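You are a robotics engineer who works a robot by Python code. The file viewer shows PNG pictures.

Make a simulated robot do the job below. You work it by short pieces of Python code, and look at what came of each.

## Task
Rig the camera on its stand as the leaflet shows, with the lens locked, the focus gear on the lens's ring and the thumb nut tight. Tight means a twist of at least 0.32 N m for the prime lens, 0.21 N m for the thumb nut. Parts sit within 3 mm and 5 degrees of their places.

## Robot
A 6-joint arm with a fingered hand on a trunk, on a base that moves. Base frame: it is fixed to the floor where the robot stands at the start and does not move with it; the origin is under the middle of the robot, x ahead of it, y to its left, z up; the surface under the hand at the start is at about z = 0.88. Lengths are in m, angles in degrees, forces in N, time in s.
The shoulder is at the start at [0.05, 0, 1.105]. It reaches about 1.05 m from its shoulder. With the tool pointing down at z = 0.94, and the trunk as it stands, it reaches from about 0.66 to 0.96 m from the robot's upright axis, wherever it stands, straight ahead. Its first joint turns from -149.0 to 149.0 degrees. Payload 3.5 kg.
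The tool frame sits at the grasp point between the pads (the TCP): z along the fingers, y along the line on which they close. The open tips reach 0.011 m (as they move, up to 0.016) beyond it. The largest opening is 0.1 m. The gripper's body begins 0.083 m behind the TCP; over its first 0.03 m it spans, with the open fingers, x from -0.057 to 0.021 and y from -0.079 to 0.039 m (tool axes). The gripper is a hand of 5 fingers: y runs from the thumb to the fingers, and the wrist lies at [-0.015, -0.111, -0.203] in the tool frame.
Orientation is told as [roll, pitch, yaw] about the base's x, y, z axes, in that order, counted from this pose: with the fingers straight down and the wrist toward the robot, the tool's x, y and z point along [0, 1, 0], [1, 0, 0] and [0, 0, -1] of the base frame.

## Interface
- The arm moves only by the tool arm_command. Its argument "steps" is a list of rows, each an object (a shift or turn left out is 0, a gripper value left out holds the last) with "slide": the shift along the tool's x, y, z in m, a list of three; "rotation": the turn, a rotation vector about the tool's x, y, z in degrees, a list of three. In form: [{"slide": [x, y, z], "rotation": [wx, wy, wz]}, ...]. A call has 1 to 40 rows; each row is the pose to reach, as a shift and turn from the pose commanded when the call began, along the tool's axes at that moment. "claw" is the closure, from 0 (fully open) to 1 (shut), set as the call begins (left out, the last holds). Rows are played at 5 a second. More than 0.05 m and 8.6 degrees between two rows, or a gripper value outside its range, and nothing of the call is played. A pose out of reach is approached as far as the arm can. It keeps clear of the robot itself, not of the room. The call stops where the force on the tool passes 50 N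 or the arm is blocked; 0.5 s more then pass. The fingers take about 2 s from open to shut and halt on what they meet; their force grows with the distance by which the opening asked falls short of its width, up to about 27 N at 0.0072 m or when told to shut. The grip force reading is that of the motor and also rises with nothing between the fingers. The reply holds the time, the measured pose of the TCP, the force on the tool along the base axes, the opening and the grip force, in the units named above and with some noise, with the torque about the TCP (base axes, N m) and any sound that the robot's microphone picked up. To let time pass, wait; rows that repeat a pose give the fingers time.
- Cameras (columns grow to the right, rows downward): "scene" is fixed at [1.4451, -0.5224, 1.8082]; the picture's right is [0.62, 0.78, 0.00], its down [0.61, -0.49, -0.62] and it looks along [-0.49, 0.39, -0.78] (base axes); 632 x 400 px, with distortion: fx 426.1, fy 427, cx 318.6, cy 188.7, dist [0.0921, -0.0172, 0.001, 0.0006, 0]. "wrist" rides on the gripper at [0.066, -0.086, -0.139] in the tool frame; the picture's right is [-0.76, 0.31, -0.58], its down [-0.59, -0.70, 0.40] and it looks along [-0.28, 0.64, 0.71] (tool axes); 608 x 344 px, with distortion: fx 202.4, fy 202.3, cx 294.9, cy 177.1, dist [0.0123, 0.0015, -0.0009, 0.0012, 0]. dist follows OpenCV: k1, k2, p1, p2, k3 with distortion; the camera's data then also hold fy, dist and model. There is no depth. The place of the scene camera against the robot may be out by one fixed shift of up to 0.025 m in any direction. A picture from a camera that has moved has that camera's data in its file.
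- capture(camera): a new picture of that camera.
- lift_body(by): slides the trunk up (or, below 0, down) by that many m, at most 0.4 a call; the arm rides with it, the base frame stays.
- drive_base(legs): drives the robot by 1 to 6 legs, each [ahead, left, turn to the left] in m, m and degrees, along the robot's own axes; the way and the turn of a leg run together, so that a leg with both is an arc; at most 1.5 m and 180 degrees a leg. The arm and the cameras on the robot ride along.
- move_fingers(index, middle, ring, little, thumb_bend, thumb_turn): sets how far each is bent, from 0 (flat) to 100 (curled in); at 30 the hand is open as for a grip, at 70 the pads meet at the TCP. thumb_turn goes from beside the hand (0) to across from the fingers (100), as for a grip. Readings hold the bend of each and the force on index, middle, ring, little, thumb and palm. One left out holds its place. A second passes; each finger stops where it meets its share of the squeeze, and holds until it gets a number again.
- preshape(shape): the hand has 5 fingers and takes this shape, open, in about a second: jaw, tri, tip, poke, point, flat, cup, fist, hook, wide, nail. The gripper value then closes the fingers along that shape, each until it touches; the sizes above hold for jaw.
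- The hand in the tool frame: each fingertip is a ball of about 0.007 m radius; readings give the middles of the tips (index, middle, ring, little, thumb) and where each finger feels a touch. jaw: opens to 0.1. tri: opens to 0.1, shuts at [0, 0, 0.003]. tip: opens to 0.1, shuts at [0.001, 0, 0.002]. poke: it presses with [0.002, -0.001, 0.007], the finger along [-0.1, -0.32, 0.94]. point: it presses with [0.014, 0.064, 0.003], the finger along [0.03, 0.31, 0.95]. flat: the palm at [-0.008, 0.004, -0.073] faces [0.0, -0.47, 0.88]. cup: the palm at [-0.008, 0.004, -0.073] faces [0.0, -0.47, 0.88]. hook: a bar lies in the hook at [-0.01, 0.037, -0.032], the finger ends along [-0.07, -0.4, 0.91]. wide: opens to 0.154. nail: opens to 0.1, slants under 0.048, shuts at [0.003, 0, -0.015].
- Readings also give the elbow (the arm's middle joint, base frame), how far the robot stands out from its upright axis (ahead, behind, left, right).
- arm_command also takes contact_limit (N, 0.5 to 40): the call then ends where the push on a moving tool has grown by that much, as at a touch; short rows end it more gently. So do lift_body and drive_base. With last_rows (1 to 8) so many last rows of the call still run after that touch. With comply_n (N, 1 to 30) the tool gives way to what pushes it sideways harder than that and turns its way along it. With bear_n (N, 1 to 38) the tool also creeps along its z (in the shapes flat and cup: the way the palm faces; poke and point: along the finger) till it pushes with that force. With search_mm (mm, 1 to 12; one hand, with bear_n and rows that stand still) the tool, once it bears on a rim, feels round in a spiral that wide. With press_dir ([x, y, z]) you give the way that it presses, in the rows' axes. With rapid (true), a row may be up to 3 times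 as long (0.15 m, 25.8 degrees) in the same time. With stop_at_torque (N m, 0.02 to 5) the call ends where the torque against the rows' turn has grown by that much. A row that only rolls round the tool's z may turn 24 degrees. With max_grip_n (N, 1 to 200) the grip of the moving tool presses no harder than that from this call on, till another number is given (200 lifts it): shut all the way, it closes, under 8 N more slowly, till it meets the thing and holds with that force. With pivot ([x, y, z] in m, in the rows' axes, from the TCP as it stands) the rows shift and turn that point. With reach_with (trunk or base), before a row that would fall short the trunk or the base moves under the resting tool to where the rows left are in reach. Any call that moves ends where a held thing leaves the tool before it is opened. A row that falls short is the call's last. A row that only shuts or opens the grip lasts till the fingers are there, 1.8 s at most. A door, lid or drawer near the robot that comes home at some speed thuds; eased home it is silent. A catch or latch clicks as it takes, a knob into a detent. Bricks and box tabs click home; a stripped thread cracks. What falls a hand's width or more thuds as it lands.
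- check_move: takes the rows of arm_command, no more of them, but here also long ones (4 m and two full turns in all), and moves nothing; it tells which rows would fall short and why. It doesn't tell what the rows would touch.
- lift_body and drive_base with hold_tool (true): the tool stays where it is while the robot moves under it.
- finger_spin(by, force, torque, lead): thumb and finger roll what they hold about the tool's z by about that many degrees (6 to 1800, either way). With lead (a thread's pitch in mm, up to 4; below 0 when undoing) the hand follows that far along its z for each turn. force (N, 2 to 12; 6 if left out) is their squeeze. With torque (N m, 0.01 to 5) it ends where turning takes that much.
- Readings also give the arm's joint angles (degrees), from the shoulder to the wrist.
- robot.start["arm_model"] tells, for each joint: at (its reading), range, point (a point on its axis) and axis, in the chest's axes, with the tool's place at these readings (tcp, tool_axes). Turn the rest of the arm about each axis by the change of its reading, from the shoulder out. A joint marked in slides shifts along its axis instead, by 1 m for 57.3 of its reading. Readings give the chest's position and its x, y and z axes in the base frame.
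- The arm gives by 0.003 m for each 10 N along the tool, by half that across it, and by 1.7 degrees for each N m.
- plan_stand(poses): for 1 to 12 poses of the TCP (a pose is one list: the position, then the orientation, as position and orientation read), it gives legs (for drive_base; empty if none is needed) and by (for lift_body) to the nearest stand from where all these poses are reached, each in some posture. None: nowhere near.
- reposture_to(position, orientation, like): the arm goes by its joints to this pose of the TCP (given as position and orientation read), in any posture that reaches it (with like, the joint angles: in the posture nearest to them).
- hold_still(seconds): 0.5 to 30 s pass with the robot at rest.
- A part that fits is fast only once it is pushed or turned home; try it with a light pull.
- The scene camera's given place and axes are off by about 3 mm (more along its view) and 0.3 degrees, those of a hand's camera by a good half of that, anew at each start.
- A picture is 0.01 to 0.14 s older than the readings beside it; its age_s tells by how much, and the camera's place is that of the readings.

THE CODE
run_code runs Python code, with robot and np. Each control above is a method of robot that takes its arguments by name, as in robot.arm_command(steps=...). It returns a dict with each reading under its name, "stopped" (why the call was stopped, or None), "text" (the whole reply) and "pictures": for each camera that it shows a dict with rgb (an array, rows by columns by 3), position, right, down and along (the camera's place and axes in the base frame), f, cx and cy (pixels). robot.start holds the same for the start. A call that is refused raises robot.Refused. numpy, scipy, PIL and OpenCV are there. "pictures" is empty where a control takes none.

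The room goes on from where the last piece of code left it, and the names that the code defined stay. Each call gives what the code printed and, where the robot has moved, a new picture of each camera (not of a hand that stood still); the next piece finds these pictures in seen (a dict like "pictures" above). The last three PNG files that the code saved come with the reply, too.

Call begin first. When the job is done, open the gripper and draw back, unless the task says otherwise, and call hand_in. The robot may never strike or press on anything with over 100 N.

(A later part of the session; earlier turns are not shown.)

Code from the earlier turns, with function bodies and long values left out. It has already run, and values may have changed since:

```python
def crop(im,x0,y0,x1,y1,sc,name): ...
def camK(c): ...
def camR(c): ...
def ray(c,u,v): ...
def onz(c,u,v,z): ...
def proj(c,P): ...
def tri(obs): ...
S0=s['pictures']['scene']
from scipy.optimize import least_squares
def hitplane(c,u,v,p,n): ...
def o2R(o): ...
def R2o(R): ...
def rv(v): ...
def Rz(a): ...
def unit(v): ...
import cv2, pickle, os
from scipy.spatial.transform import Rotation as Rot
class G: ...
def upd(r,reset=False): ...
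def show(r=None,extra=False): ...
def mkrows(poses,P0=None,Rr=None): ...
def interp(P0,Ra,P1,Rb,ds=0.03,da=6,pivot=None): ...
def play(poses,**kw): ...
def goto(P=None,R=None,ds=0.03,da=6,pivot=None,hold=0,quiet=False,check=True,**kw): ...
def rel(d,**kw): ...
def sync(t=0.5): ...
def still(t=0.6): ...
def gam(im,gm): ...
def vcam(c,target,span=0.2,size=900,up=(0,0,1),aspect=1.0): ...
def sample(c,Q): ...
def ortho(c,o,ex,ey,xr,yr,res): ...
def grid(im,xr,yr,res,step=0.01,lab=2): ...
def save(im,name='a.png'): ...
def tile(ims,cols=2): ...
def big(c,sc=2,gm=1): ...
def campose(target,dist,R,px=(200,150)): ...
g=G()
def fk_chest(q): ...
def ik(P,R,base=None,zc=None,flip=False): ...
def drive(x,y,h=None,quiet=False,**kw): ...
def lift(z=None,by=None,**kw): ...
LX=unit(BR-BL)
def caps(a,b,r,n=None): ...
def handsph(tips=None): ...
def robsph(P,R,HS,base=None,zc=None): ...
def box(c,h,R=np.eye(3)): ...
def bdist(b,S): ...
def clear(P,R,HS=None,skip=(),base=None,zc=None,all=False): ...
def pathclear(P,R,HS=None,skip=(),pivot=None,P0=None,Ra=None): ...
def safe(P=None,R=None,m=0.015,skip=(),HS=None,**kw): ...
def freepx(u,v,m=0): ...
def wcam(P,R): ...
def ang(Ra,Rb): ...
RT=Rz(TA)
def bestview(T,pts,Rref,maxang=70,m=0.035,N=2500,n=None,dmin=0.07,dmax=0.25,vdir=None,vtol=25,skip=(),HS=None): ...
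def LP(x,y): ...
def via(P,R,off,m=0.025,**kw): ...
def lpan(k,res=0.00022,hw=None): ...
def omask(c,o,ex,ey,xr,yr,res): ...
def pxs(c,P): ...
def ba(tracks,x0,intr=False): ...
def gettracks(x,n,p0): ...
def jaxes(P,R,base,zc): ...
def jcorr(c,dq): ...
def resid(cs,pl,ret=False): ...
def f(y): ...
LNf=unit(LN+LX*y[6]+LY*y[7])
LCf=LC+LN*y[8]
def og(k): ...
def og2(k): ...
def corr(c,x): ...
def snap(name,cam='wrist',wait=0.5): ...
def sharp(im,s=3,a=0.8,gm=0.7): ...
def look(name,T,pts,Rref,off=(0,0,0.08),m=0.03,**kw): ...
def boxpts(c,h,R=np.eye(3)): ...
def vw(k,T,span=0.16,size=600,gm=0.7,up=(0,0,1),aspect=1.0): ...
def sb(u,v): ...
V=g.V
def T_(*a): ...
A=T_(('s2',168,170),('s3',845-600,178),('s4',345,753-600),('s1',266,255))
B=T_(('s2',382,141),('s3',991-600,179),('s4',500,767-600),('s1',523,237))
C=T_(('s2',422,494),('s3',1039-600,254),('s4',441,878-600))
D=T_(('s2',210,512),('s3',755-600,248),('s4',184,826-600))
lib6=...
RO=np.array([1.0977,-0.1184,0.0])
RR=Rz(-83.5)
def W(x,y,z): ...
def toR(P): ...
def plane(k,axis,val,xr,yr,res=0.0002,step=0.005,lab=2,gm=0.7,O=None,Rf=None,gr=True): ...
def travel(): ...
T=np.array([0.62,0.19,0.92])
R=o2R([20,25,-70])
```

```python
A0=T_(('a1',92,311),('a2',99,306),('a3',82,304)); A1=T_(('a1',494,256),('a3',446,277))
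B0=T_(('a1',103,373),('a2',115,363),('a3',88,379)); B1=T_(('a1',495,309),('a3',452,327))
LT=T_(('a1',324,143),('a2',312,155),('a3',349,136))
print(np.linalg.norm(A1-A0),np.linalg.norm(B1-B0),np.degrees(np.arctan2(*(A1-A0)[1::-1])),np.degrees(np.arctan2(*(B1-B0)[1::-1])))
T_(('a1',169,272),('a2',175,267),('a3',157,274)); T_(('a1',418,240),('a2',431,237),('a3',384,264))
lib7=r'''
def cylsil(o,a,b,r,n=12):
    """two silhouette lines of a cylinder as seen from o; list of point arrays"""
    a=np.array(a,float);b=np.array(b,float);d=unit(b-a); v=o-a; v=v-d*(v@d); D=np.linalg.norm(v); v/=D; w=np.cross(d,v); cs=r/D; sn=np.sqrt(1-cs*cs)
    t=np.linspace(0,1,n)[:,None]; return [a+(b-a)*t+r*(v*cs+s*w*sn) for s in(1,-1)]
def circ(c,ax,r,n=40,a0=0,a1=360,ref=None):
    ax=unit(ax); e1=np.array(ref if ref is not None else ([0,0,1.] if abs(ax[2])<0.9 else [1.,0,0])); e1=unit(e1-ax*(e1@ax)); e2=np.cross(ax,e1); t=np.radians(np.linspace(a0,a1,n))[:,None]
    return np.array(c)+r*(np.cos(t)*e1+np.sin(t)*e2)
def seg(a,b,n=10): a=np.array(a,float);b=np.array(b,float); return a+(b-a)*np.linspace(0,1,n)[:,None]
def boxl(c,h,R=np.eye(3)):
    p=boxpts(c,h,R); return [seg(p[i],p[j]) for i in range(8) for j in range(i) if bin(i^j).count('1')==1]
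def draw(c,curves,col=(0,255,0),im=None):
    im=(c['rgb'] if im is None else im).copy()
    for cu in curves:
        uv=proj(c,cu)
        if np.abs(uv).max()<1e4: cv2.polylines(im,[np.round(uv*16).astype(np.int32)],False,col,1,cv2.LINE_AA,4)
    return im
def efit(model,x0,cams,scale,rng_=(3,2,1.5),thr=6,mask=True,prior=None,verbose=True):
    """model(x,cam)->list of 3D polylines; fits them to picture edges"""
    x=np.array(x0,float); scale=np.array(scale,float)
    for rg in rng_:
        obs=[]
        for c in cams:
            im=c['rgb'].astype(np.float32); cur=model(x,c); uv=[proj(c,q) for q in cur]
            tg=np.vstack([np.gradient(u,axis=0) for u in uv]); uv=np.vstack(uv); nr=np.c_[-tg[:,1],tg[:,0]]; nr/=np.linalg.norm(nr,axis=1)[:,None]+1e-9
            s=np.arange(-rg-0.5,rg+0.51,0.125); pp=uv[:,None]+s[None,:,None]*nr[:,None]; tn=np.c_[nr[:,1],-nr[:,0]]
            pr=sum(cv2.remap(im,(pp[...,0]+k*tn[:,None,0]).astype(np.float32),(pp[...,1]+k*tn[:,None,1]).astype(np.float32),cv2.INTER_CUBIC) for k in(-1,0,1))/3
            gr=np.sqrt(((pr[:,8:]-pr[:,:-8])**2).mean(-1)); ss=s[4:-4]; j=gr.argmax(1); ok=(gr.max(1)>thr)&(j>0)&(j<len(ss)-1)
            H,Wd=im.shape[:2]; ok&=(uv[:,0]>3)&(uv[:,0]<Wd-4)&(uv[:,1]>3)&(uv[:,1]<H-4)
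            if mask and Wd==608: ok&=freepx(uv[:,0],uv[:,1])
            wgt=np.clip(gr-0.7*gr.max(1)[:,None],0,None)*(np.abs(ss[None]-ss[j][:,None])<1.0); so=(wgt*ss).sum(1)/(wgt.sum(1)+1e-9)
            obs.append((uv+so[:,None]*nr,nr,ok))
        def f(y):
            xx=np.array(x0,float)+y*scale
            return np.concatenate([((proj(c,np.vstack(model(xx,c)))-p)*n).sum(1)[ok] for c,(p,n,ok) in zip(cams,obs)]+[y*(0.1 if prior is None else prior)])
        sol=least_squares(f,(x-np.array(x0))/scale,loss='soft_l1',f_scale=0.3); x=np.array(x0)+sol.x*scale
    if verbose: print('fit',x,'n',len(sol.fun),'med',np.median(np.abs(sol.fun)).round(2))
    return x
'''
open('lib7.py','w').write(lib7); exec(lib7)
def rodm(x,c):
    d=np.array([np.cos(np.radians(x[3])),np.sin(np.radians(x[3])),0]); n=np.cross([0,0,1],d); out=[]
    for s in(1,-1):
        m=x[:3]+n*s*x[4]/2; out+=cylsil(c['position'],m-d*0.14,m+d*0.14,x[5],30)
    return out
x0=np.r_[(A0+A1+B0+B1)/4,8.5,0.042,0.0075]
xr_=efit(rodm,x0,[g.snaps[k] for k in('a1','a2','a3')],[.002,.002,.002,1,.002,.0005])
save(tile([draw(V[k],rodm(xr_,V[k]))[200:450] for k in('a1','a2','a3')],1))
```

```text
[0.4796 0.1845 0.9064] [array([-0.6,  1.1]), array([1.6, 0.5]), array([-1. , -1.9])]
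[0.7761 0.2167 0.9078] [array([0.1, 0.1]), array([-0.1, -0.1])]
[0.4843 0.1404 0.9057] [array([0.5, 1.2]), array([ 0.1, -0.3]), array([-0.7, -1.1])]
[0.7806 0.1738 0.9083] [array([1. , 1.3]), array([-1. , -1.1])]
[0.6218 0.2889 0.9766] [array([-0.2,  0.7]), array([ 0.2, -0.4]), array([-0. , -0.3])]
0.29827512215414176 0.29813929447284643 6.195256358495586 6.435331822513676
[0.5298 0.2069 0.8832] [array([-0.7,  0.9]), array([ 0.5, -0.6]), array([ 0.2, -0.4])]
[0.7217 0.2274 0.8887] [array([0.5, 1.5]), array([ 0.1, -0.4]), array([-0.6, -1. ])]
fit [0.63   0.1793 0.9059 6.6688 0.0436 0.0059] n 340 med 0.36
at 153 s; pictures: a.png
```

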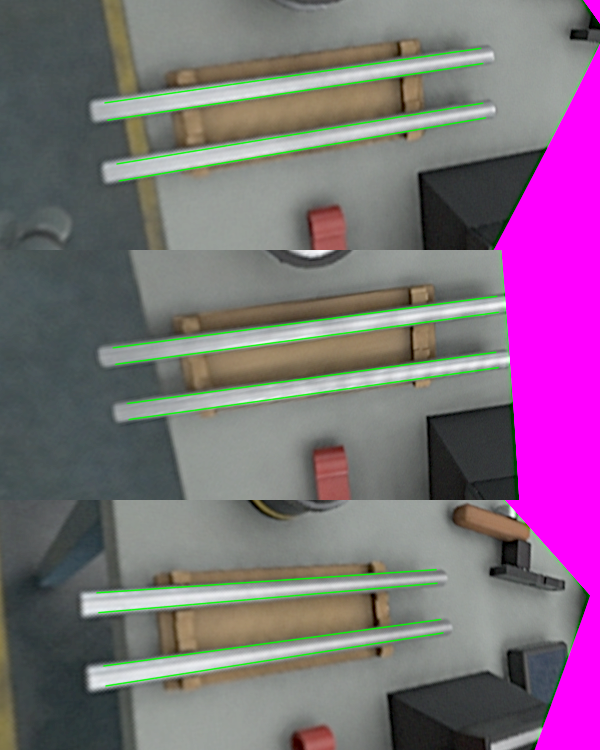

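```python
Sx=g.snaps['S1']; xr=(-0.215,0.215);yr=(-0.155,0.155);res=0.0007
ex=unit(LX-LNf*(LX@LNf));ey=np.cross(LNf,ex)
def gry(im,s): return cv2.GaussianBlur(cv2.cvtColor(im,cv2.COLOR_RGB2GRAY).astype(np.float32),(0,0),s)
Os=gry(ortho(Sx,LCf,ex,ey,xr,yr,res),1); P3=[];P2=[]
for k in('L1','Lc0','Lc3','L11'):
    Ow=gry(ortho(g.snaps[k],LCf,ex,ey,xr,yr,res),2); Mw=omask(g.snaps[k],LCf,ex,ey,xr,yr,res); h=28;sr=22
    for v in range(55,385,50):
      for u in range(55,560,50):
        if not Mw[v-h:v+h+1,u-h:u+h+1].all(): continue
        Tt=Ow[v-h:v+h+1,u-h:u+h+1]; C_=cv2.matchTemplate(Os[v-h-sr:v+h+sr+1,u-h-sr:u+h+sr+1],Tt,cv2.TM_CCOEFF_NORMED); j,i=np.unravel_index(C_.argmax(),C_.shape)
        if C_[j,i]<0.88 or min(i,j)==0 or max(i,j)==2*sr or Tt.std()<15: continue
        P3.append(LCf+ex*(xr[0]+u*res)+ey*(yr[1]-v*res)); P2.append(proj(Sx,LCf+ex*(xr[0]+(u+i-sr)*res)+ey*(yr[1]-(v+j-sr)*res))[0])
nl=len(P3); print(nl)
for P,uv in [(W(-0.052,-0.032,.9957),(455,750)),(W(-0.052,0.032,.9957),(553,825)),(W(0.052,0.032,.9957),(413,955)),(W(0.052,-0.032,.9957),(316,877)),(LT,(402,106)),(A0,(160,158)),(A1,(468,350)),(B0,(116,184)),([1.1592,-0.0062,0.9006],(654,915))]:
    for _ in range(3): P3.append(P);P2.append(sb(*uv)[1:])
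P3=np.array(P3);P2=np.array(P2)
sol=least_squares(lambda x:np.r_[(proj(corr(Sx,x),P3)-P2).ravel(),x[:3]/0.015,x[3:]/0.3],np.zeros(6),x_scale=[.01]*3+[.3]*3,loss='soft_l1',f_scale=0.5); SE=sol.x; print(SE,np.median(abs(sol.fun)),(proj(corr(Sx,SE),P3)-P2)[nl::3].round(1).tolist())
_snap0=snap
def snap(name,cam='wrist',wait=0.5):
    c=_snap0(name,cam,wait)
    if cam=='scene': c=corr(c,SE); g.snaps[name]=c
    return c
def snap2(name): snap(name); return snap(name+'s','scene',0)
g.snaps['S']=corr(Sx,SE); S=g.snaps['S']
T_(('a1',106,92),('a2',106,85),('a3',103,86),(S,341,66.3))
g.obs['lens']=box([0.6218,0.2889,0.929],[0.036,0.036,0.05],RT)
g.obs['rods']=box([0.63,0.179,0.897],[0.15,0.035,0.017],RT)
g.obs['ff']=box([0.645,0.03,0.925],[0.028,0.085,0.045],RT)
```

```text
150
[-0.0061  0.009   0.0204  0.1542  0.0693  0.0731] 0.23059181245918126 [[-0.2, 0.1], [0.1, -0.1], [0.2, 0.1], [-0.4, -0.8], [0.0, 0.5], [0.3, -1.3], [-0.2, -1.0], [0.3, -0.9], [-0.1, -0.4]]
[0.4928 0.3314 0.8762] [array([-1.1,  0.2]), array([1.2, 0.8]), array([-0.5, -0.3]), array([ 0.2, -0.1])]
at 153 s; pictures: none, as the robot has not moved
```

```python
def claw(v,n=3,**kw):
    r=upd(robot.arm_command(steps=[{'slide':[0,0,0]}]*n,claw=float(v),**kw)); return r
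nrod=RT@[0,1,0]; drod=RT@[1,0,0]; rodB=np.array([0.63,0.1793,0.906])-nrod*0.022; rodA=rodB+nrod*0.044
Rg=o2R([0,0,-83.5])
claw(0.68); show(extra=True)
safe(rodB+[0,0,0.16],Rg,quiet=True); safe(rodB+drod*0.003+[0,0,0.04],Rg,m=0.005)
print(clear(rodB,Rg,all=True))
snap2('a4')
def tipdraw(c):
    tips=np.array(g.r['fingertips']); return [circ(g.P+g.R@t,unit(g.P+g.R@t-c['position']),0.007,16) for t in tips]
c1=vw('a4',g.P,0.2,600);c2=vw('a4s',g.P+[0,0,0.05],0.35,600)
save(tile([draw(c,tipdraw(c)+[seg(rodB-drod*.15,rodB+drod*.15)]) for c in(c1,c2)]))
```

```text
t 155.5 P [0.4265, 0.1461, 1.0576] o [20.1, 25.1, -69.9] F [0.11, 0.03, 0.1] T [-0.01, -0.01, -0.01] w 0.0322 gf 0.1 stop: None
   > joints allow a turn about the tool's z of: [100.0, -20.0]
    shape jaw
    bend [57.0, 57.0, 57.0, 57.0, 57.0, 100.0]
    finger forces [0.0, 0.0, 0.0, 0.0, 0.1, 0.1]
    fingertips [[0.0062, 0.0225, 0.0048], [-0.0105, 0.0234, 0.0037], [-0.0268, 0.0243, 0.001], [-0.0426, 0.0249, -0.011], [-0.0003, -0.0253, 0.0026]]
    joint angles [27.8, 95.4, 0.0, 15.7, 21.0, -95.0, -27.3]
    trunk travel left (down, up) [-0.699, 0.011]
    robot x, y, heading [0.5867, 0.897, -81.9]
Traceback (most recent call last):
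  File "code30", line 7, in <module>
    safe(rodB+[0,0,0.16],Rg,quiet=True); safe(rodB+drod*0.003+[0,0,0.04],Rg,m=0.005)
                                         ~~~~^^^^^^^^^^^^^^^^^^^^^^^^^^^^^^^^^^^^^^^
RuntimeError: too close (-0.0007046888544897179, 'ff')
at 158 s; pictures: scene, wrist
```

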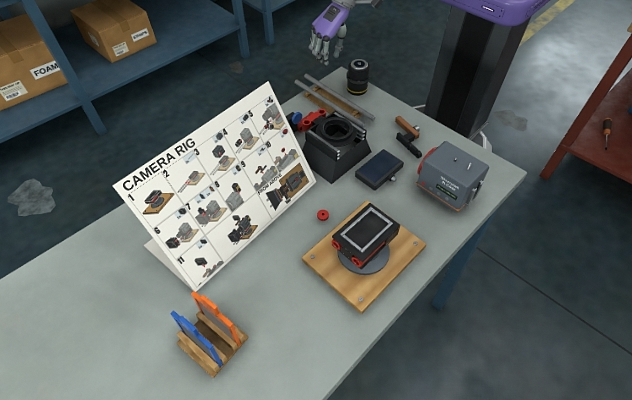

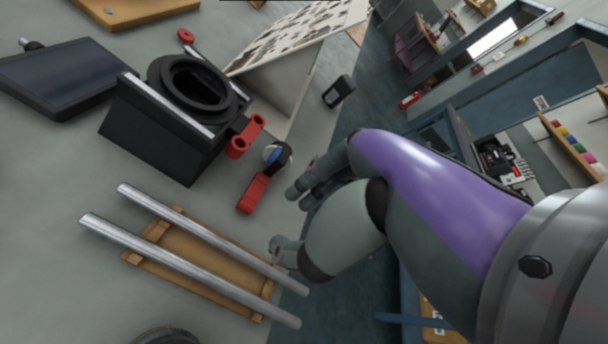

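```python
snap2('a4')
T=np.array([0.66,0.03,0.92])
save(tile([vw(k,T,0.26,600,up=(0,0,1) if k in('a4','w5') else (0,1,0),gm=0.6)['rgb'] for k in('a3','a4','w4','w5')]))
```

```text
at 158 s; pictures: scene, wrist, a.png
```

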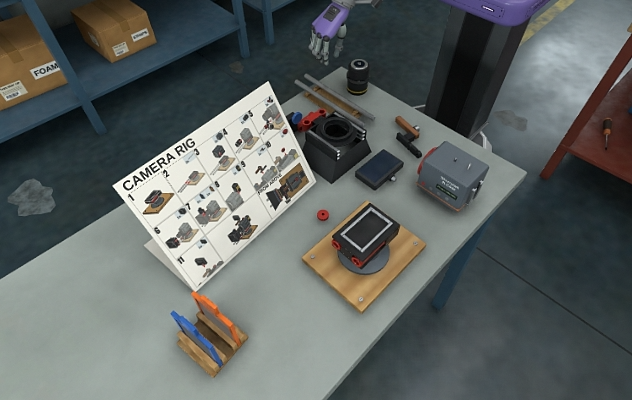

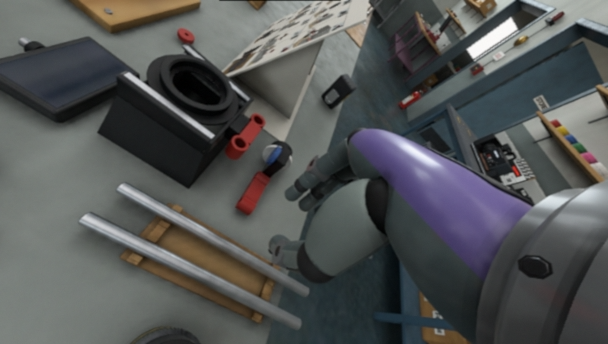

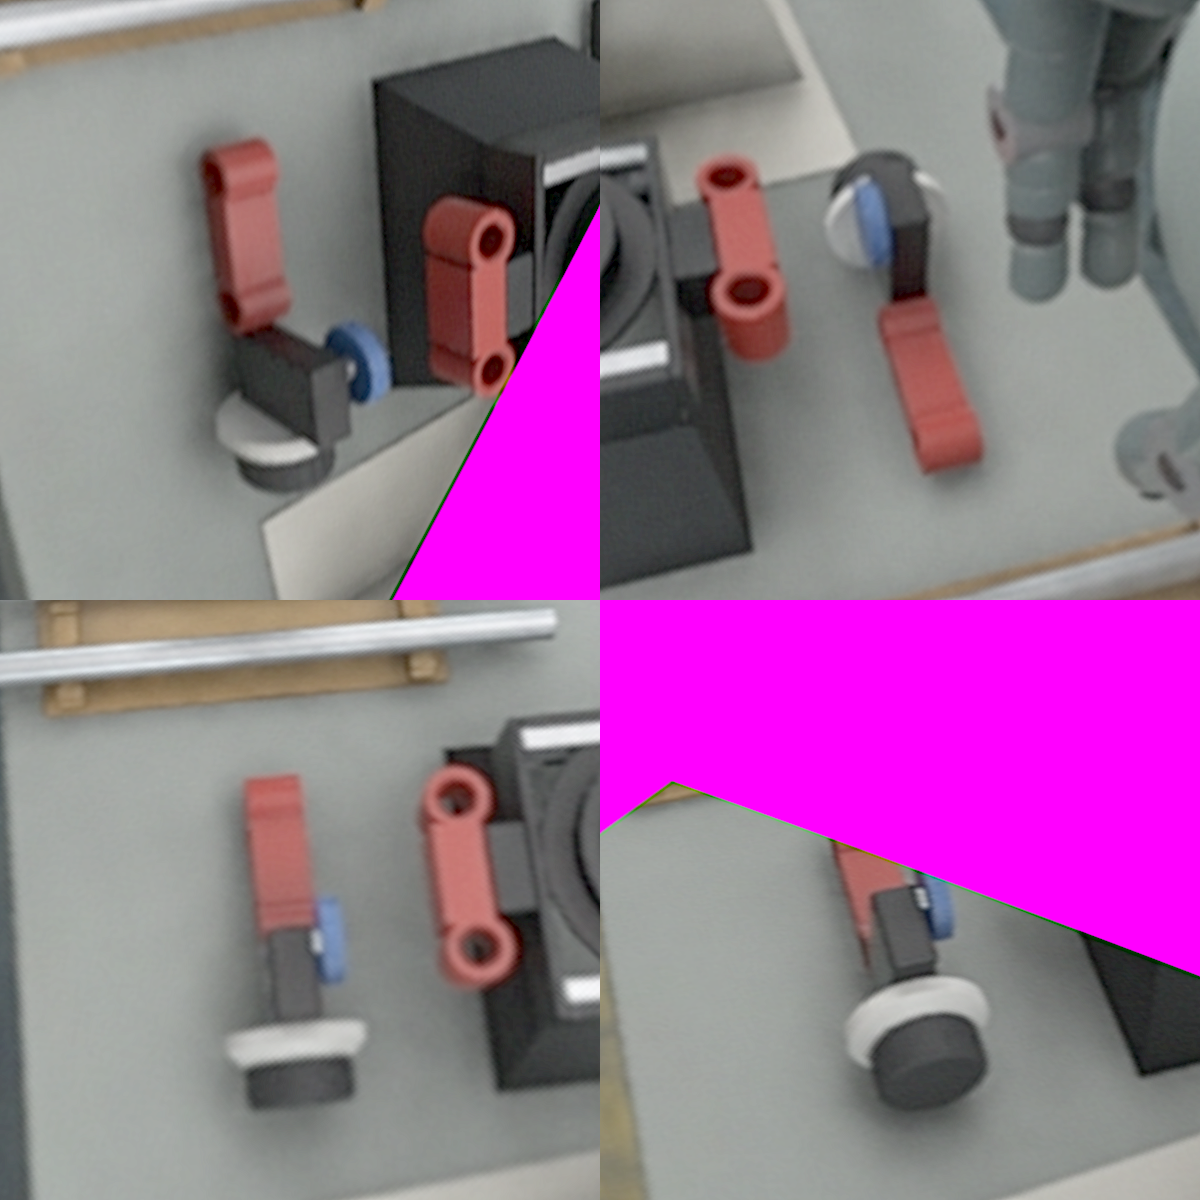

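```python
T_(('a3',243,150),('a4',349,445),('w4',273,183))
T_(('a3',338,362),('a4',291,223)); T_(('a3',490,238),('a4',148,289),('w4',458,198)); T_(('a3',493,369),('a4',128,176),('w4',481,347))
T_(('a3',374,80),('a4',152,550),('w4',444,148)); T_(('w4',498,490),('w5',541,475))
g.obs['ff']=box([0.645,-0.02,0.925],[0.028,0.045,0.045],RT); g.obs['ff2']=box([0.64,0.062,0.893],[0.015,0.043,0.016],RT)
print(clear(rodB,Rg,all=True))
safe(rodB+drod*0.003+[0,0,0.035],Rg,m=0.005)
snap2('a5')
def tipdraw(c):
    tips=np.array(g.r['fingertips']); return [circ(g.P+g.R@t,unit(g.P+g.R@t-c['position']),0.007,16) for t in tips]
c1=vw('a5',g.P,0.2,600);c2=vw('a5s',g.P+[0,0,0.05],0.35,600)
save(tile([draw(c,tipdraw(c)+[seg(rodB-drod*.15,rodB+drod*.15)]) for c in(c1,c2)]))
```

```text
[0.6481 0.0914 0.8963] [array([1.5, 3.8]), array([0.5, 3.5]), array([-0.8, -0.7])]
[0.6608 0.0095 0.9465] [array([0.6, 0.7]), array([0.4, 0.8])]
[0.719  0.0598 0.9734] [array([1.1, 1.2]), array([-1.3,  1.6]), array([-1.9,  0. ])]
[0.7256 0.0002 0.974 ] [array([ 0.3, -0.7]), array([-2. , -0.4]), array([-2.5,  0.5])]
[0.7323 0.1159 0.8799] [array([-0.4, -1.2]), array([-1. , -1.3]), array([-0.5,  0.2])]
[ 0.7522 -0.0494  0.8828] [array([0.8, 0.1]), array([-0.8,  0.1])]
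{'rods': -0.02, 'table': 0.013, 'ff2': 0.016, 'lens': 0.03}
t 159.9 P [0.6372, 0.1575, 0.9388] o [0.1, 0.2, -83.8] F [0.5, 0.1, 0.1] T [0.01, 0.01, -0.03] w 0.032 gf 0.0 stop: None
   > joints allow a turn about the tool's z of: [140.0, -130.0]
at 160 s; pictures: scene, wrist, a.png
```

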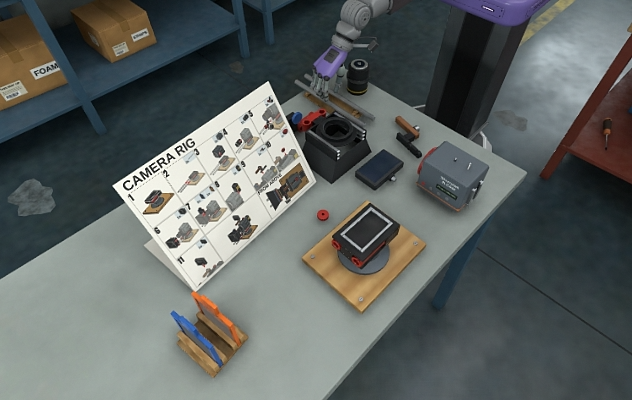

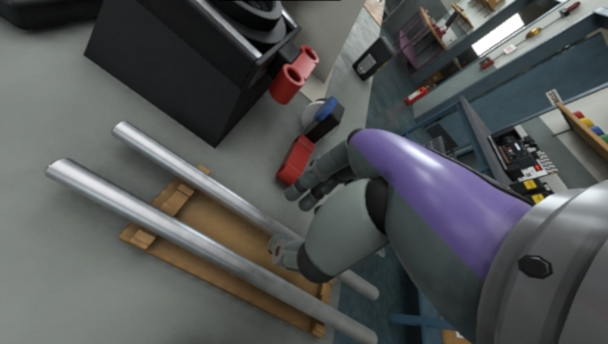

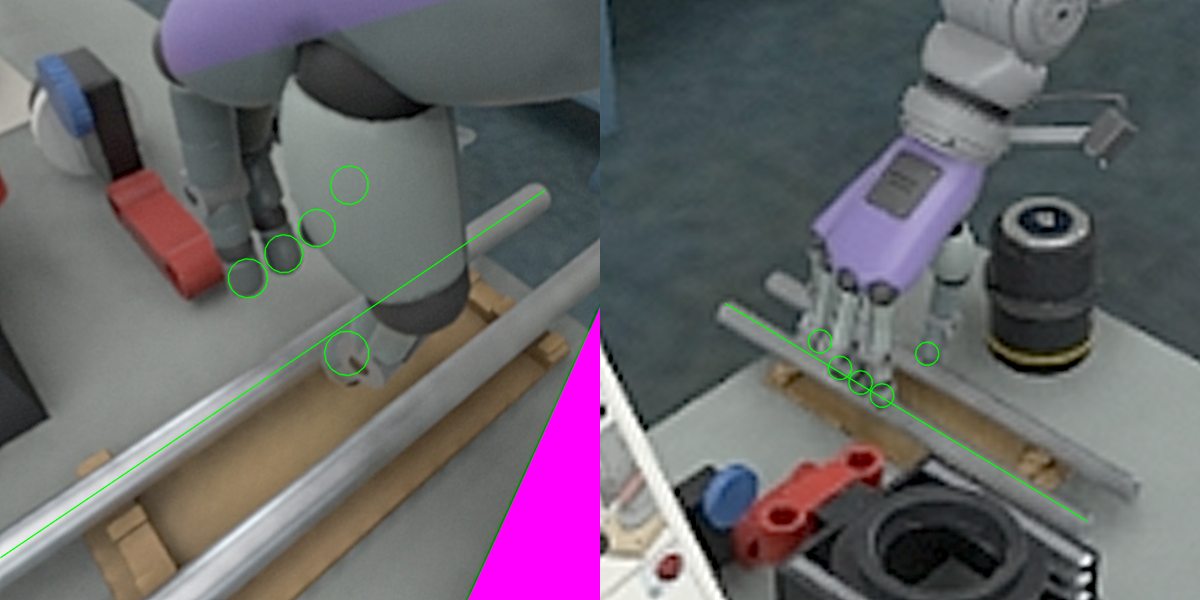

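```python
def fix(P,R=None,n=2,tol=0.0007,**kw):
    """correct the commanded pose so that the measured one reaches P,R"""
    P=np.array(P,float); R=g.cR.copy() if R is None else R
    for i in range(n):
        e=P-g.P; w=Rot.from_matrix(R@g.R.T).as_rotvec(degrees=True)
        if np.abs(e).max()<tol and np.abs(w).max()<0.25: break
        goto(g.cP+e*0.85,rv(w)@g.cR,quiet=True,hold=1,check=False,**kw)
    return g.r
claw(0.76,4)
G0=rodB+drod*0.003+[0,0,-0.001]
fix(G0+[0,0,0.03],Rg)
r=goto(g.cP+[0,0,-0.03],ds=0.005,contact_limit=4)
print(g.P-G0)
claw(1.0,6); show(extra=True)
snap2('a6')
```

```text
t 164.2 P [0.6361, 0.1571, 0.9076] o [0.4, -0.2, -83.7] F [-0.1, -0.6, -0.1] T [0.01, 0.02, -0.02] w 0.0259 gf 0.1 stop: None
   > joints allow a turn about the tool's z of: [150.0, -140.0]
[ 0.0006 -0.0007  0.0026]
t 166.4 P [0.6359, 0.1574, 0.9094] o [0.3, -0.2, -83.4] F [0.15, -0.48, 1.34] T [-0.01, 0.01, 0.13] w 0.0082 gf 26.7 stop: None
   > touch: [[0.0045, 0.006, 0.0046], [-0.0118, 0.0061, 0.0059], [-0.0271, 0.0039, 0.0024], -, [-0.0002, -0.007, 0.0037]]
   > joints allow a turn about the tool's z of: [150.0, -140.0]
    shape jaw
    bend [69.0, 67.0, 70.0, 70.0, 66.0, 100.0]
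    finger forces [10.7, 9.0, 2.8, 0.0, 20.6, 0.0]
    fingertips [[0.0052, 0.0092, 0.0034], [-0.013, 0.0111, 0.0048], [-0.0273, 0.009, -0.0007], [-0.0419, 0.0091, -0.0119], [-0.0005, -0.0107, 0.0024]]
    joint angles [6.9, 81.0, 0.0, 6.2, 5.0, -44.1, -7.6]
    trunk travel left (down, up) [-0.699, 0.011]
    robot x, y, heading [0.5867, 0.897, -81.9]
at 167 s; pictures: scene, wrist
```

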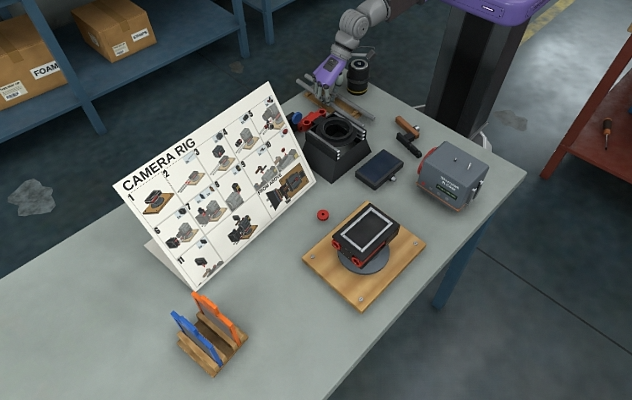

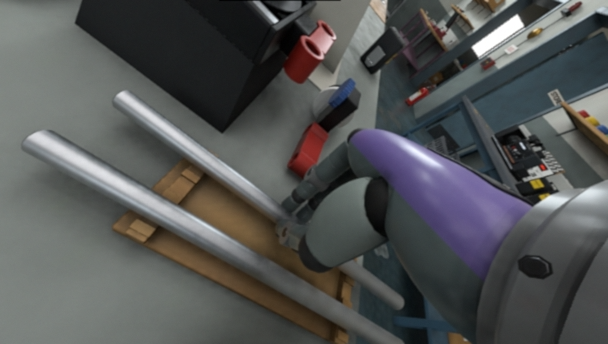

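```python
claw(0.76,5)
r=goto(g.cP+[0,0,-0.0065],ds=0.002,contact_limit=4,hold=1)
claw(1.0,6); show(extra=True)
```

```text
t 170.7 P [0.6355, 0.1587, 0.8992] o [0.3, -0.1, -83.5] F [-0.5, -1.3, 0.3] T [0.02, -0.04, -0.01] w 0.0248 gf 0.2 stop: None
   > joints allow a turn about the tool's z of: [150.0, -140.0]
t 172.8 P [0.6354, 0.1586, 0.899] o [0.3, -0.1, -83.5] F [-0.02, -0.26, 0.16] T [0.0, -0.01, -0.01] w 0.0049 gf 27.0 stop: None
   > touch: [[0.0022, 0.0116, -0.0192], -, -, -, [0.0002, -0.0049, -0.0225]]
   > joints allow a turn about the tool's z of: [150.0, -140.0]
    shape jaw
    bend [69.0, 73.0, 72.0, 70.0, 71.0, 100.0]
    finger forces [2.2, 0.0, 0.1, 0.1, 1.5, 0.1]
    fingertips [[0.0013, 0.01, 0.0026], [-0.01, 0.0017, 0.0004], [-0.0263, 0.0033, -0.0027], [-0.0412, 0.0082, -0.0117], [0.0011, 0.0029, -0.0028]]
    joint angles [6.9, 80.2, 0.0, 6.2, 5.0, -43.2, -7.6]
    trunk travel left (down, up) [-0.699, 0.011]
    robot x, y, heading [0.5867, 0.897, -81.9]
at 173 s; pictures: scene, wrist
```

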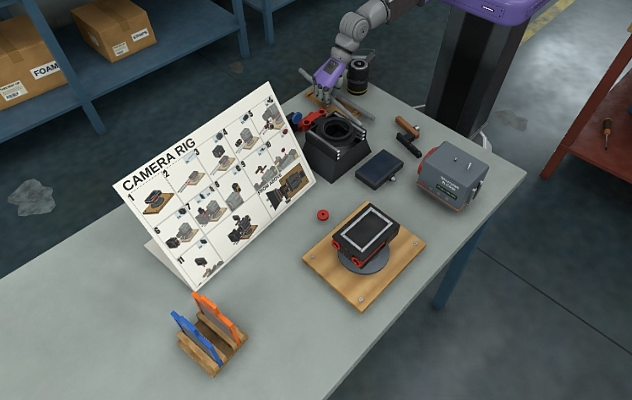

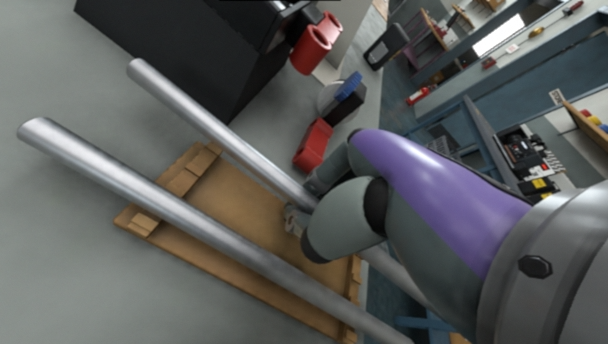

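```python
snap2('a7')
c1=vw('a7',g.P+drod*0.03,0.3,600);c2=vw('a7s',g.P,0.36,600)
L=[seg(rodB-drod*.15,rodB+drod*.15),seg(rodA-drod*.15,rodA+drod*.15)]
save(tile([draw(c,tipdraw(c)+L) for c in(c1,c2)]))
```

```text
at 173 s; pictures: scene, wrist, a.png
```

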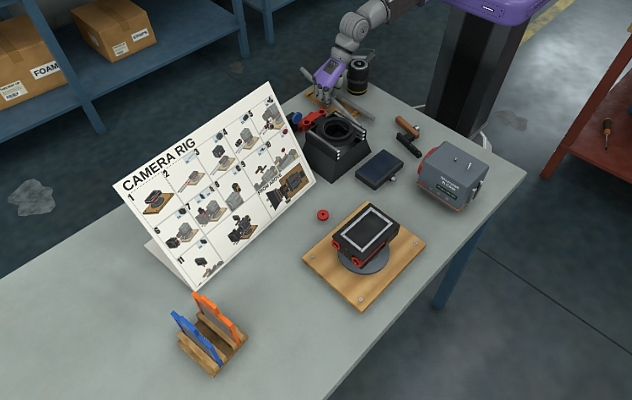

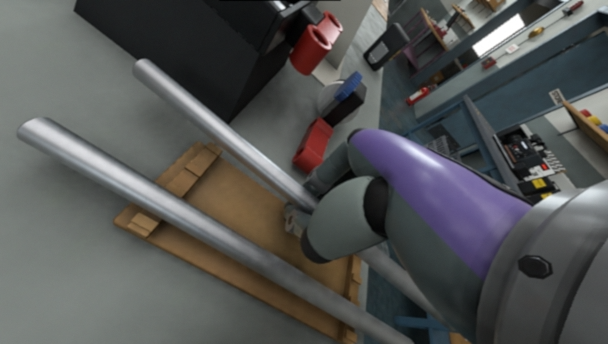

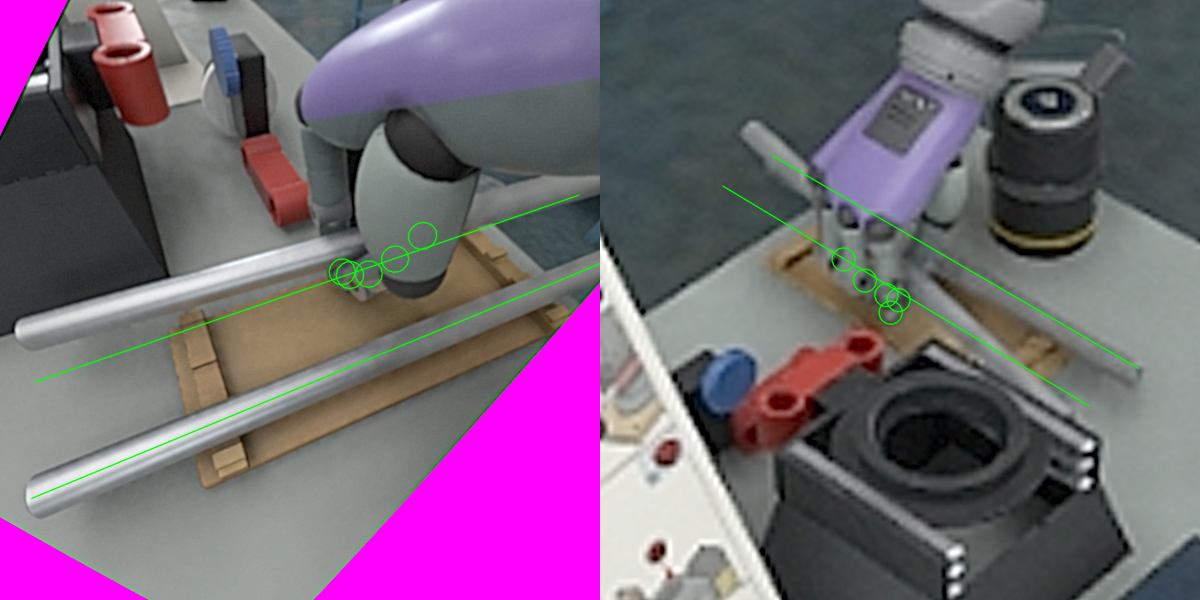

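```python
def dirv(yaw,el): return np.array([np.cos(np.radians(yaw))*np.cos(np.radians(el)),np.sin(np.radians(yaw))*np.cos(np.radians(el)),np.sin(np.radians(el))])
E1=T_(('a7',18,331),('a7s',480,416))
def f(x):
    d=dirv(x[3],x[4]); o,dd=ray(V['a7'],590,190); n=unit(np.cross(dd,d))
    return np.r_[proj(V['a7'],x[:3]+d*.15)[0]-[18,331],proj(V['a7s'],x[:3]+d*.15)[0]-[480,416],proj(V['a7s'],x[:3]-d*.15)[0]-[148,128],(x[:3]-o)@n*2000]
sol=least_squares(f,np.r_[rodB,0,0],x_scale=[.01]*3+[1,1]); print(sol.x,sol.fun)
def rod1(x,c,parts=((-0.145,-0.07),(0.02,0.145))):
    d=dirv(x[3],x[4]); return sum([cylsil(c['position'],x[:3]+d*a,x[:3]+d*b,x[5],25) for a,b in parts],[])
xx=np.r_[sol.x,0.0072]
print('in tool',g.R.T@(xx[:3]-g.P),g.R.T@dirv(*xx[3:5]))
save(tile([draw(c,rod1(xx,c)) for c in(c1,c2)]))
```

```text
[0.788  0.1559 0.9143] [array([-7.5,  6.2]), array([-6.1, -0.4])]
[ 0.6363  0.1598  0.9269 -1.5238 -4.7993] [-1.4804  4.6592 -8.9423 -2.7135  4.7381  2.8987  3.2011]
in tool [ 0.0011 -0.0011 -0.0279] [0.9863 0.1389 0.0891]
at 173 s; pictures: a.png
```

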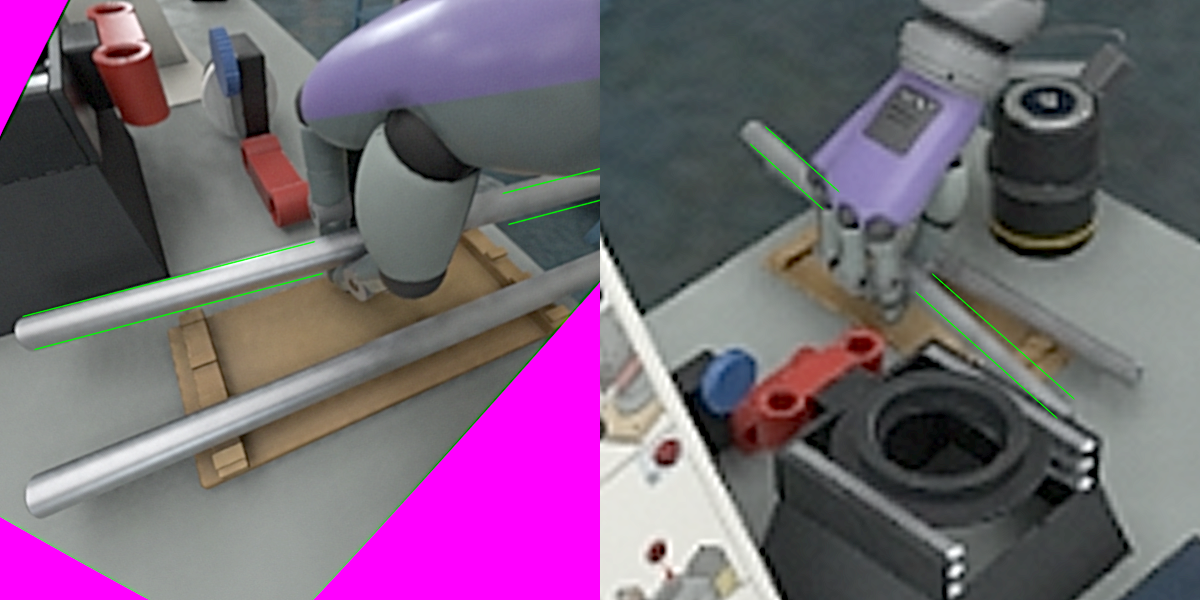

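```python
goto(g.cP+[0,-0.002,0.001],Rz(7.5)@g.cR,da=1.5,contact_limit=4,hold=1)
for v in(0.96,0.92,0.88,0.84,0.80):
    r=claw(v,3); print(v,r['gripper_width'],r['finger forces'],r.get('touch'),r['contact_force'],[l for l in r['text'].split('\n') if 'sound' in l])
snap2('a8')
c1=vw('a8',g.P+drod*0.03,0.3,600);c2=vw('a8s',g.P,0.36,600)
save(tile([draw(c,L) for c in(c1,c2)]))
```

```text
t 174.7 P [0.6344, 0.1534, 0.9018] o [0.0, 0.1, -76.1] F [-0.2, 0.3, -0.4] T [0.01, 0.02, -0.01] w 0.0046 gf 27.4 stop: None
   > touch: [[0.0036, 0.011, -0.0213], -, -, [-0.0421, 0.0024, -0.0297], [0.0004, -0.0053, -0.0231]]
   > joints allow a turn about the tool's z of: [150.0, -130.0]
0.96 0.0071 [0.8, 0.1, 0.0, 0.1, 0.1, 0.0] [[0.002, 0.013, -0.0159], None, None, None, None] [0.5, 1.6, -0.7] []
0.92 0.0079 [1.8, 0.1, 0.0, 0.4, 2.5, 0.0] [[0.0035, 0.013, -0.014], None, None, None, [0.0, -0.0017, -0.0094]] [-0.5, 0.0, -1.1] []
0.88 0.0102 [1.5, 0.0, 0.0, 0.2, 1.5, 0.1] [[0.0035, 0.0129, -0.0149], None, None, None, [-0.001, -0.0008, -0.0113]] [-0.1, 0.0, -0.2] []
0.84 0.0124 [1.0, 0.0, 0.1, 0.0, 1.3, 0.0] [[0.0037, 0.0099, -0.0151], None, None, None, [0.0016, -0.0048, -0.0131]] [-0.8, -0.2, -0.2] []
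0.8 0.0182 [0.2, 0.1, 0.1, 0.0, 0.0, 0.0] None [0.3, -0.9, -0.6] []
at 182 s; pictures: scene, wrist, a.png
```

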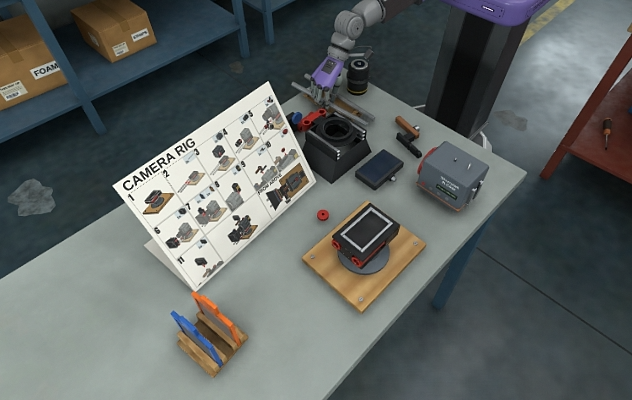

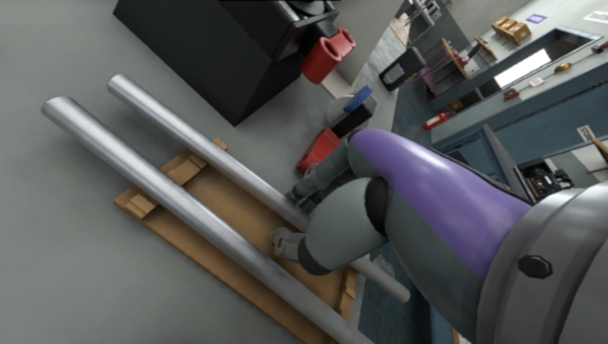

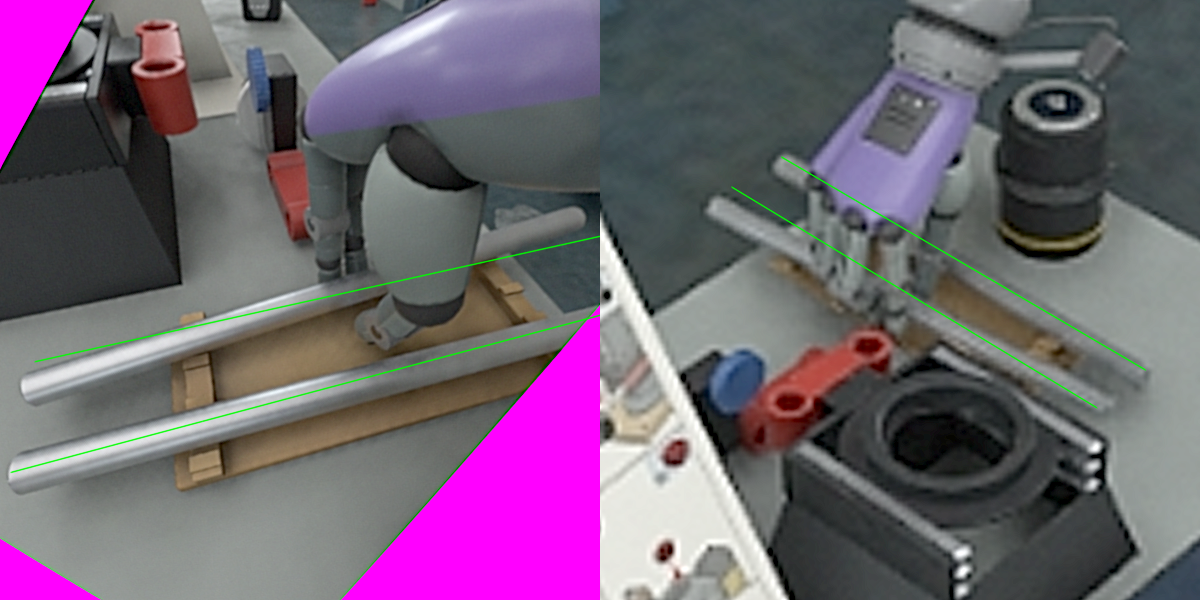

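```python
def f(x):
    out=[]
    sc=dict(V['a8s']); sc['position']=sc['position']+sc['right']*x[10]+sc['down']*x[11]
    for y,(w1,w2,s1,s2) in zip((x[:5],x[5:10]),[((24,390),(582,219),(511,403),(110,204)),((12,474),(540,337),(544,376),(179,163))]):
        d=dirv(y[3],y[4]); o,dd=ray(V['a8'],*w2); n=unit(np.cross(dd,d))
        out+=[proj(V['a8'],y[:3]+d*.15)[0]-w1,proj(sc,y[:3]+d*.15)[0]-s1,proj(sc,y[:3]-d*.15)[0]-s2,[(y[:3]-o)@n*2000]]
    return np.r_[np.concatenate(out),x[9]*10,(x[8]-6.5)*10,x[10:]*500]
sol=least_squares(f,np.r_[rodB,6,0,rodA,6,0,0,0],x_scale=([.01]*3+[1,1])*2+[.01,.01]); print(sol.x,sol.fun.round(1))
print(rodA,g.P,g.R.T@(sol.x[:3]-g.P),g.R.T@dirv(*sol.x[3:5]))
```

```text
[ 0.6364  0.1552  0.9037 12.0309  0.1247  0.6294  0.2016  0.902   6.4129  0.0622  0.0024 -0.0001] [ 0.3  0.5 -1.9 -0.8  2.6  0.9  1.2  0.3  1.4 -1.   0.2  0.9 -0.2  2.   0.6 -0.9  1.2 -0.1]
[0.6275 0.2012 0.906 ] [0.6342 0.1534 0.9019] [ 0.0026 -0.0012 -0.0018] [ 0.9995  0.0326 -0.0022]
at 182 s; pictures: none, as the robot has not moved
```

```python
goto(g.cP+[0.002,0.001,0.004],Rz(-1.5)@g.cR,ds=0.002,contact_limit=4,hold=2)
claw(1.0,8,max_grip_n=10); show(extra=True)
```

```text
t 183.1 P [0.6378, 0.1553, 0.9066] o [0.2, -0.2, -77.7] F [-0.08, -0.32, 0.05] T [0.01, -0.01, -0.01] w 0.0182 gf 0.0 stop: None
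   > joints allow a turn about the tool's z of: [150.0, -140.0]
t 185.1 P [0.638, 0.1559, 0.9066] o [0.3, -0.1, -77.7] F [-0.01, -0.08, 0.08] T [0.0, -0.03, 0.02] w 0.0093 gf 9.8 stop: None
   > touch: [[0.0061, 0.0084, 0.0026], [-0.0105, 0.0049, 0.0035], [-0.0272, 0.0027, 0.0017], -, [-0.0004, -0.007, 0.0036]]
   > joints allow a turn about the tool's z of: [150.0, -140.0]
    shape jaw
    bend [66.0, 68.0, 70.0, 70.0, 66.0, 100.0]
    finger forces [5.9, 2.6, 1.4, 0.0, 9.7, 0.0]
    fingertips [[0.0053, 0.0115, 0.0034], [-0.0107, 0.0091, 0.0029], [-0.0272, 0.0084, 0.0002], [-0.0418, 0.0083, -0.0124], [0.0012, -0.0144, 0.003]]
    joint angles [7.8, 80.8, 0.0, 6.4, 10.7, -44.6, -17.1]
    trunk travel left (down, up) [-0.699, 0.011]
    robot x, y, heading [0.5867, 0.897, -81.9]
at 185 s; pictures: scene, wrist
```

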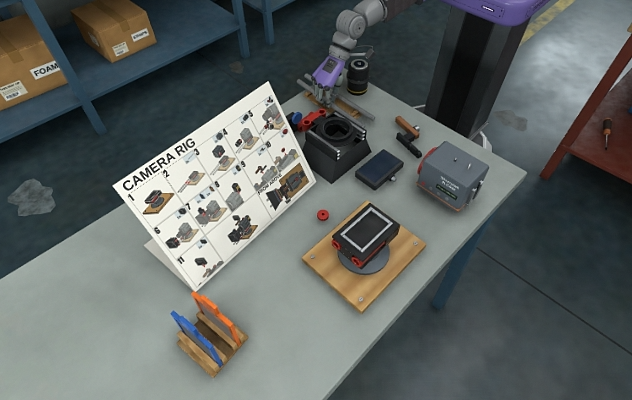

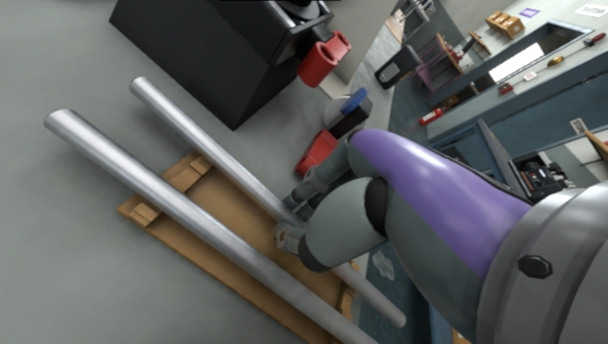

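```python
goto(g.cP+[0,0,0.03],ds=0.008,hold=2)
snap2('a9'); print(g.r['touch'],g.r['mean force'])
still(5); snap2('a10'); print(g.r['touch'],g.r['mean force'],g.r['finger forces'])
save(tile([cv2.absdiff(g.snaps['a9']['rgb'],g.snaps['a10']['rgb'])*3]))
```

```text
t 186.4 P [0.6373, 0.1565, 0.9338] o [0.3, -0.1, -77.7] F [0.01, 0.2, -0.51] T [-0.05, -0.03, 0.01] w 0.0106 gf 9.9 stop: None
   > touch: [[0.0055, 0.0067, 0.0035], [-0.01, 0.0044, 0.0036], [-0.0263, 0.0017, 0.0025], -, [0.0003, -0.0082, 0.003]]
   > joints allow a turn about the tool's z of: [140.0, -130.0]
[[0.0056, 0.0067, 0.0026], [-0.0105, 0.005, 0.003], [-0.0273, 0.0026, 0.0019], None, [0.0005, -0.0088, 0.0022]] [0.1, -0.11, -0.65]
[[0.0057, 0.007, 0.0021], [-0.0094, 0.0049, 0.0034], [-0.027, 0.0022, 0.0023], None, [-0.0011, -0.0085, 0.0029]] [0.09, 0.33, -0.64] [5.2, 2.3, 1.4, 0.0, 9.1, 0.0]
at 192 s; pictures: scene, wrist, a.png
```

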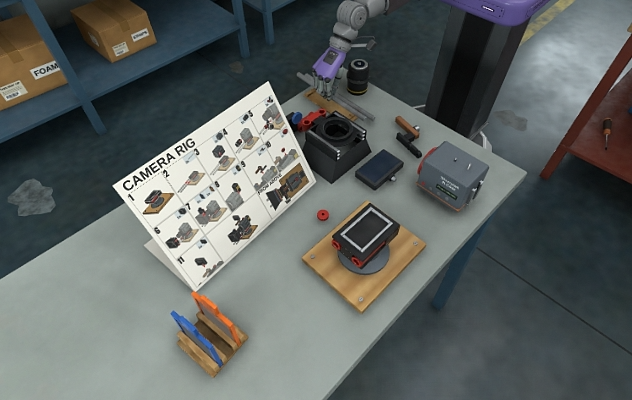

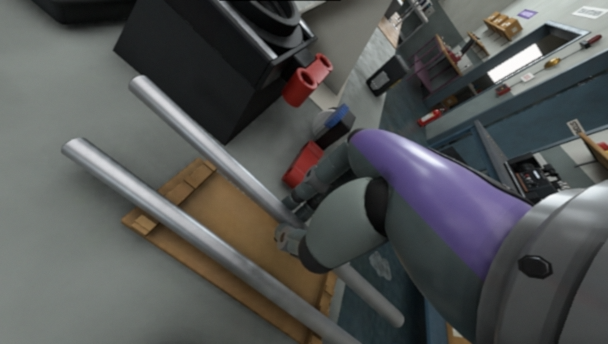

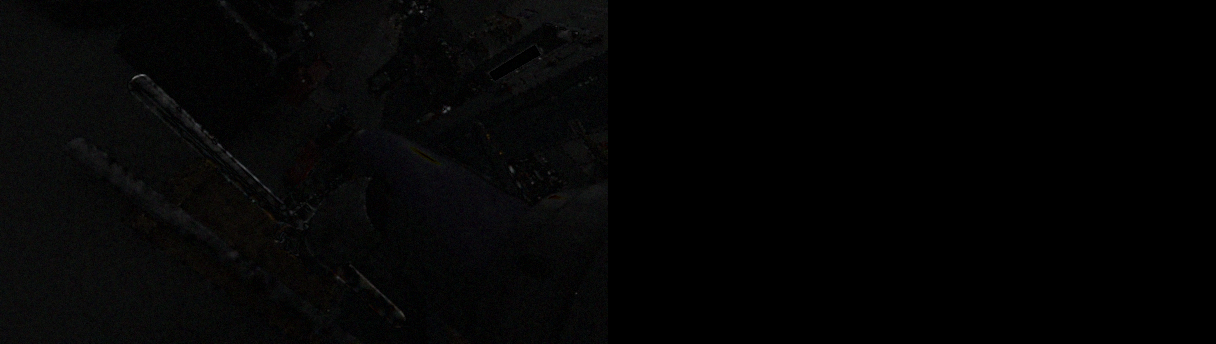

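```python
goto(g.cP+[0,0,0.25],ds=0.02,quiet=True)
b=g.r['robot x, y, heading']; Rb=Rz(b[2]); goto(np.array([b[0],b[1],0])+Rb@[0.66,0,1.22],Rb@o2R([0,0,0]),ds=0.02,quiet=True)
drive(1.45,0.92,-110,quiet=True); print(g.r['touch'])
drive(1.78,0.6,-150,quiet=True); drive(1.87,-0.22,-173.5)
T=np.array([1.06,-0.5,0.95])
R=o2R([0,10,-173.5]); goto([1.10,-0.36,1.14],R,ds=0.02,quiet=True); snap2('f1')
goto([1.06,-0.30,1.10],R,ds=0.02,quiet=True); snap2('f2'); print(g.r['touch'])
save(tile([vw(k,T,0.24,600)['rgb'] for k in('f1','f2','S')]))
```

```text
[[0.0066, 0.0064, 0.003], [-0.0103, 0.005, 0.0033], [-0.0272, 0.0026, 0.0025], None, [-0.0003, -0.0086, 0.0037]]
t 213.4 P [1.2154, -0.2921, 1.2199] o [0.0, 0.1, -173.5] F [-0.2, 0.2, -0.5] T [0.03, -0.01, 0.01] w 0.0087 gf 10.1 stop: None
   > touch: [[0.0059, 0.0071, 0.0031], [-0.0095, 0.0053, 0.0033], [-0.0273, 0.0028, 0.0021], -, [-0.0008, -0.0088, 0.0031]]
   base [1.8725, -0.2125, -173.2] [0.709, 0.349, 0.31, 0.317]
[[0.0056, 0.0067, 0.0028], [-0.0102, 0.0051, 0.0036], [-0.0285, 0.0015, 0.0022], None, [-0.0015, -0.0091, 0.0033]]
at 219 s; pictures: scene, wrist, a.png
```

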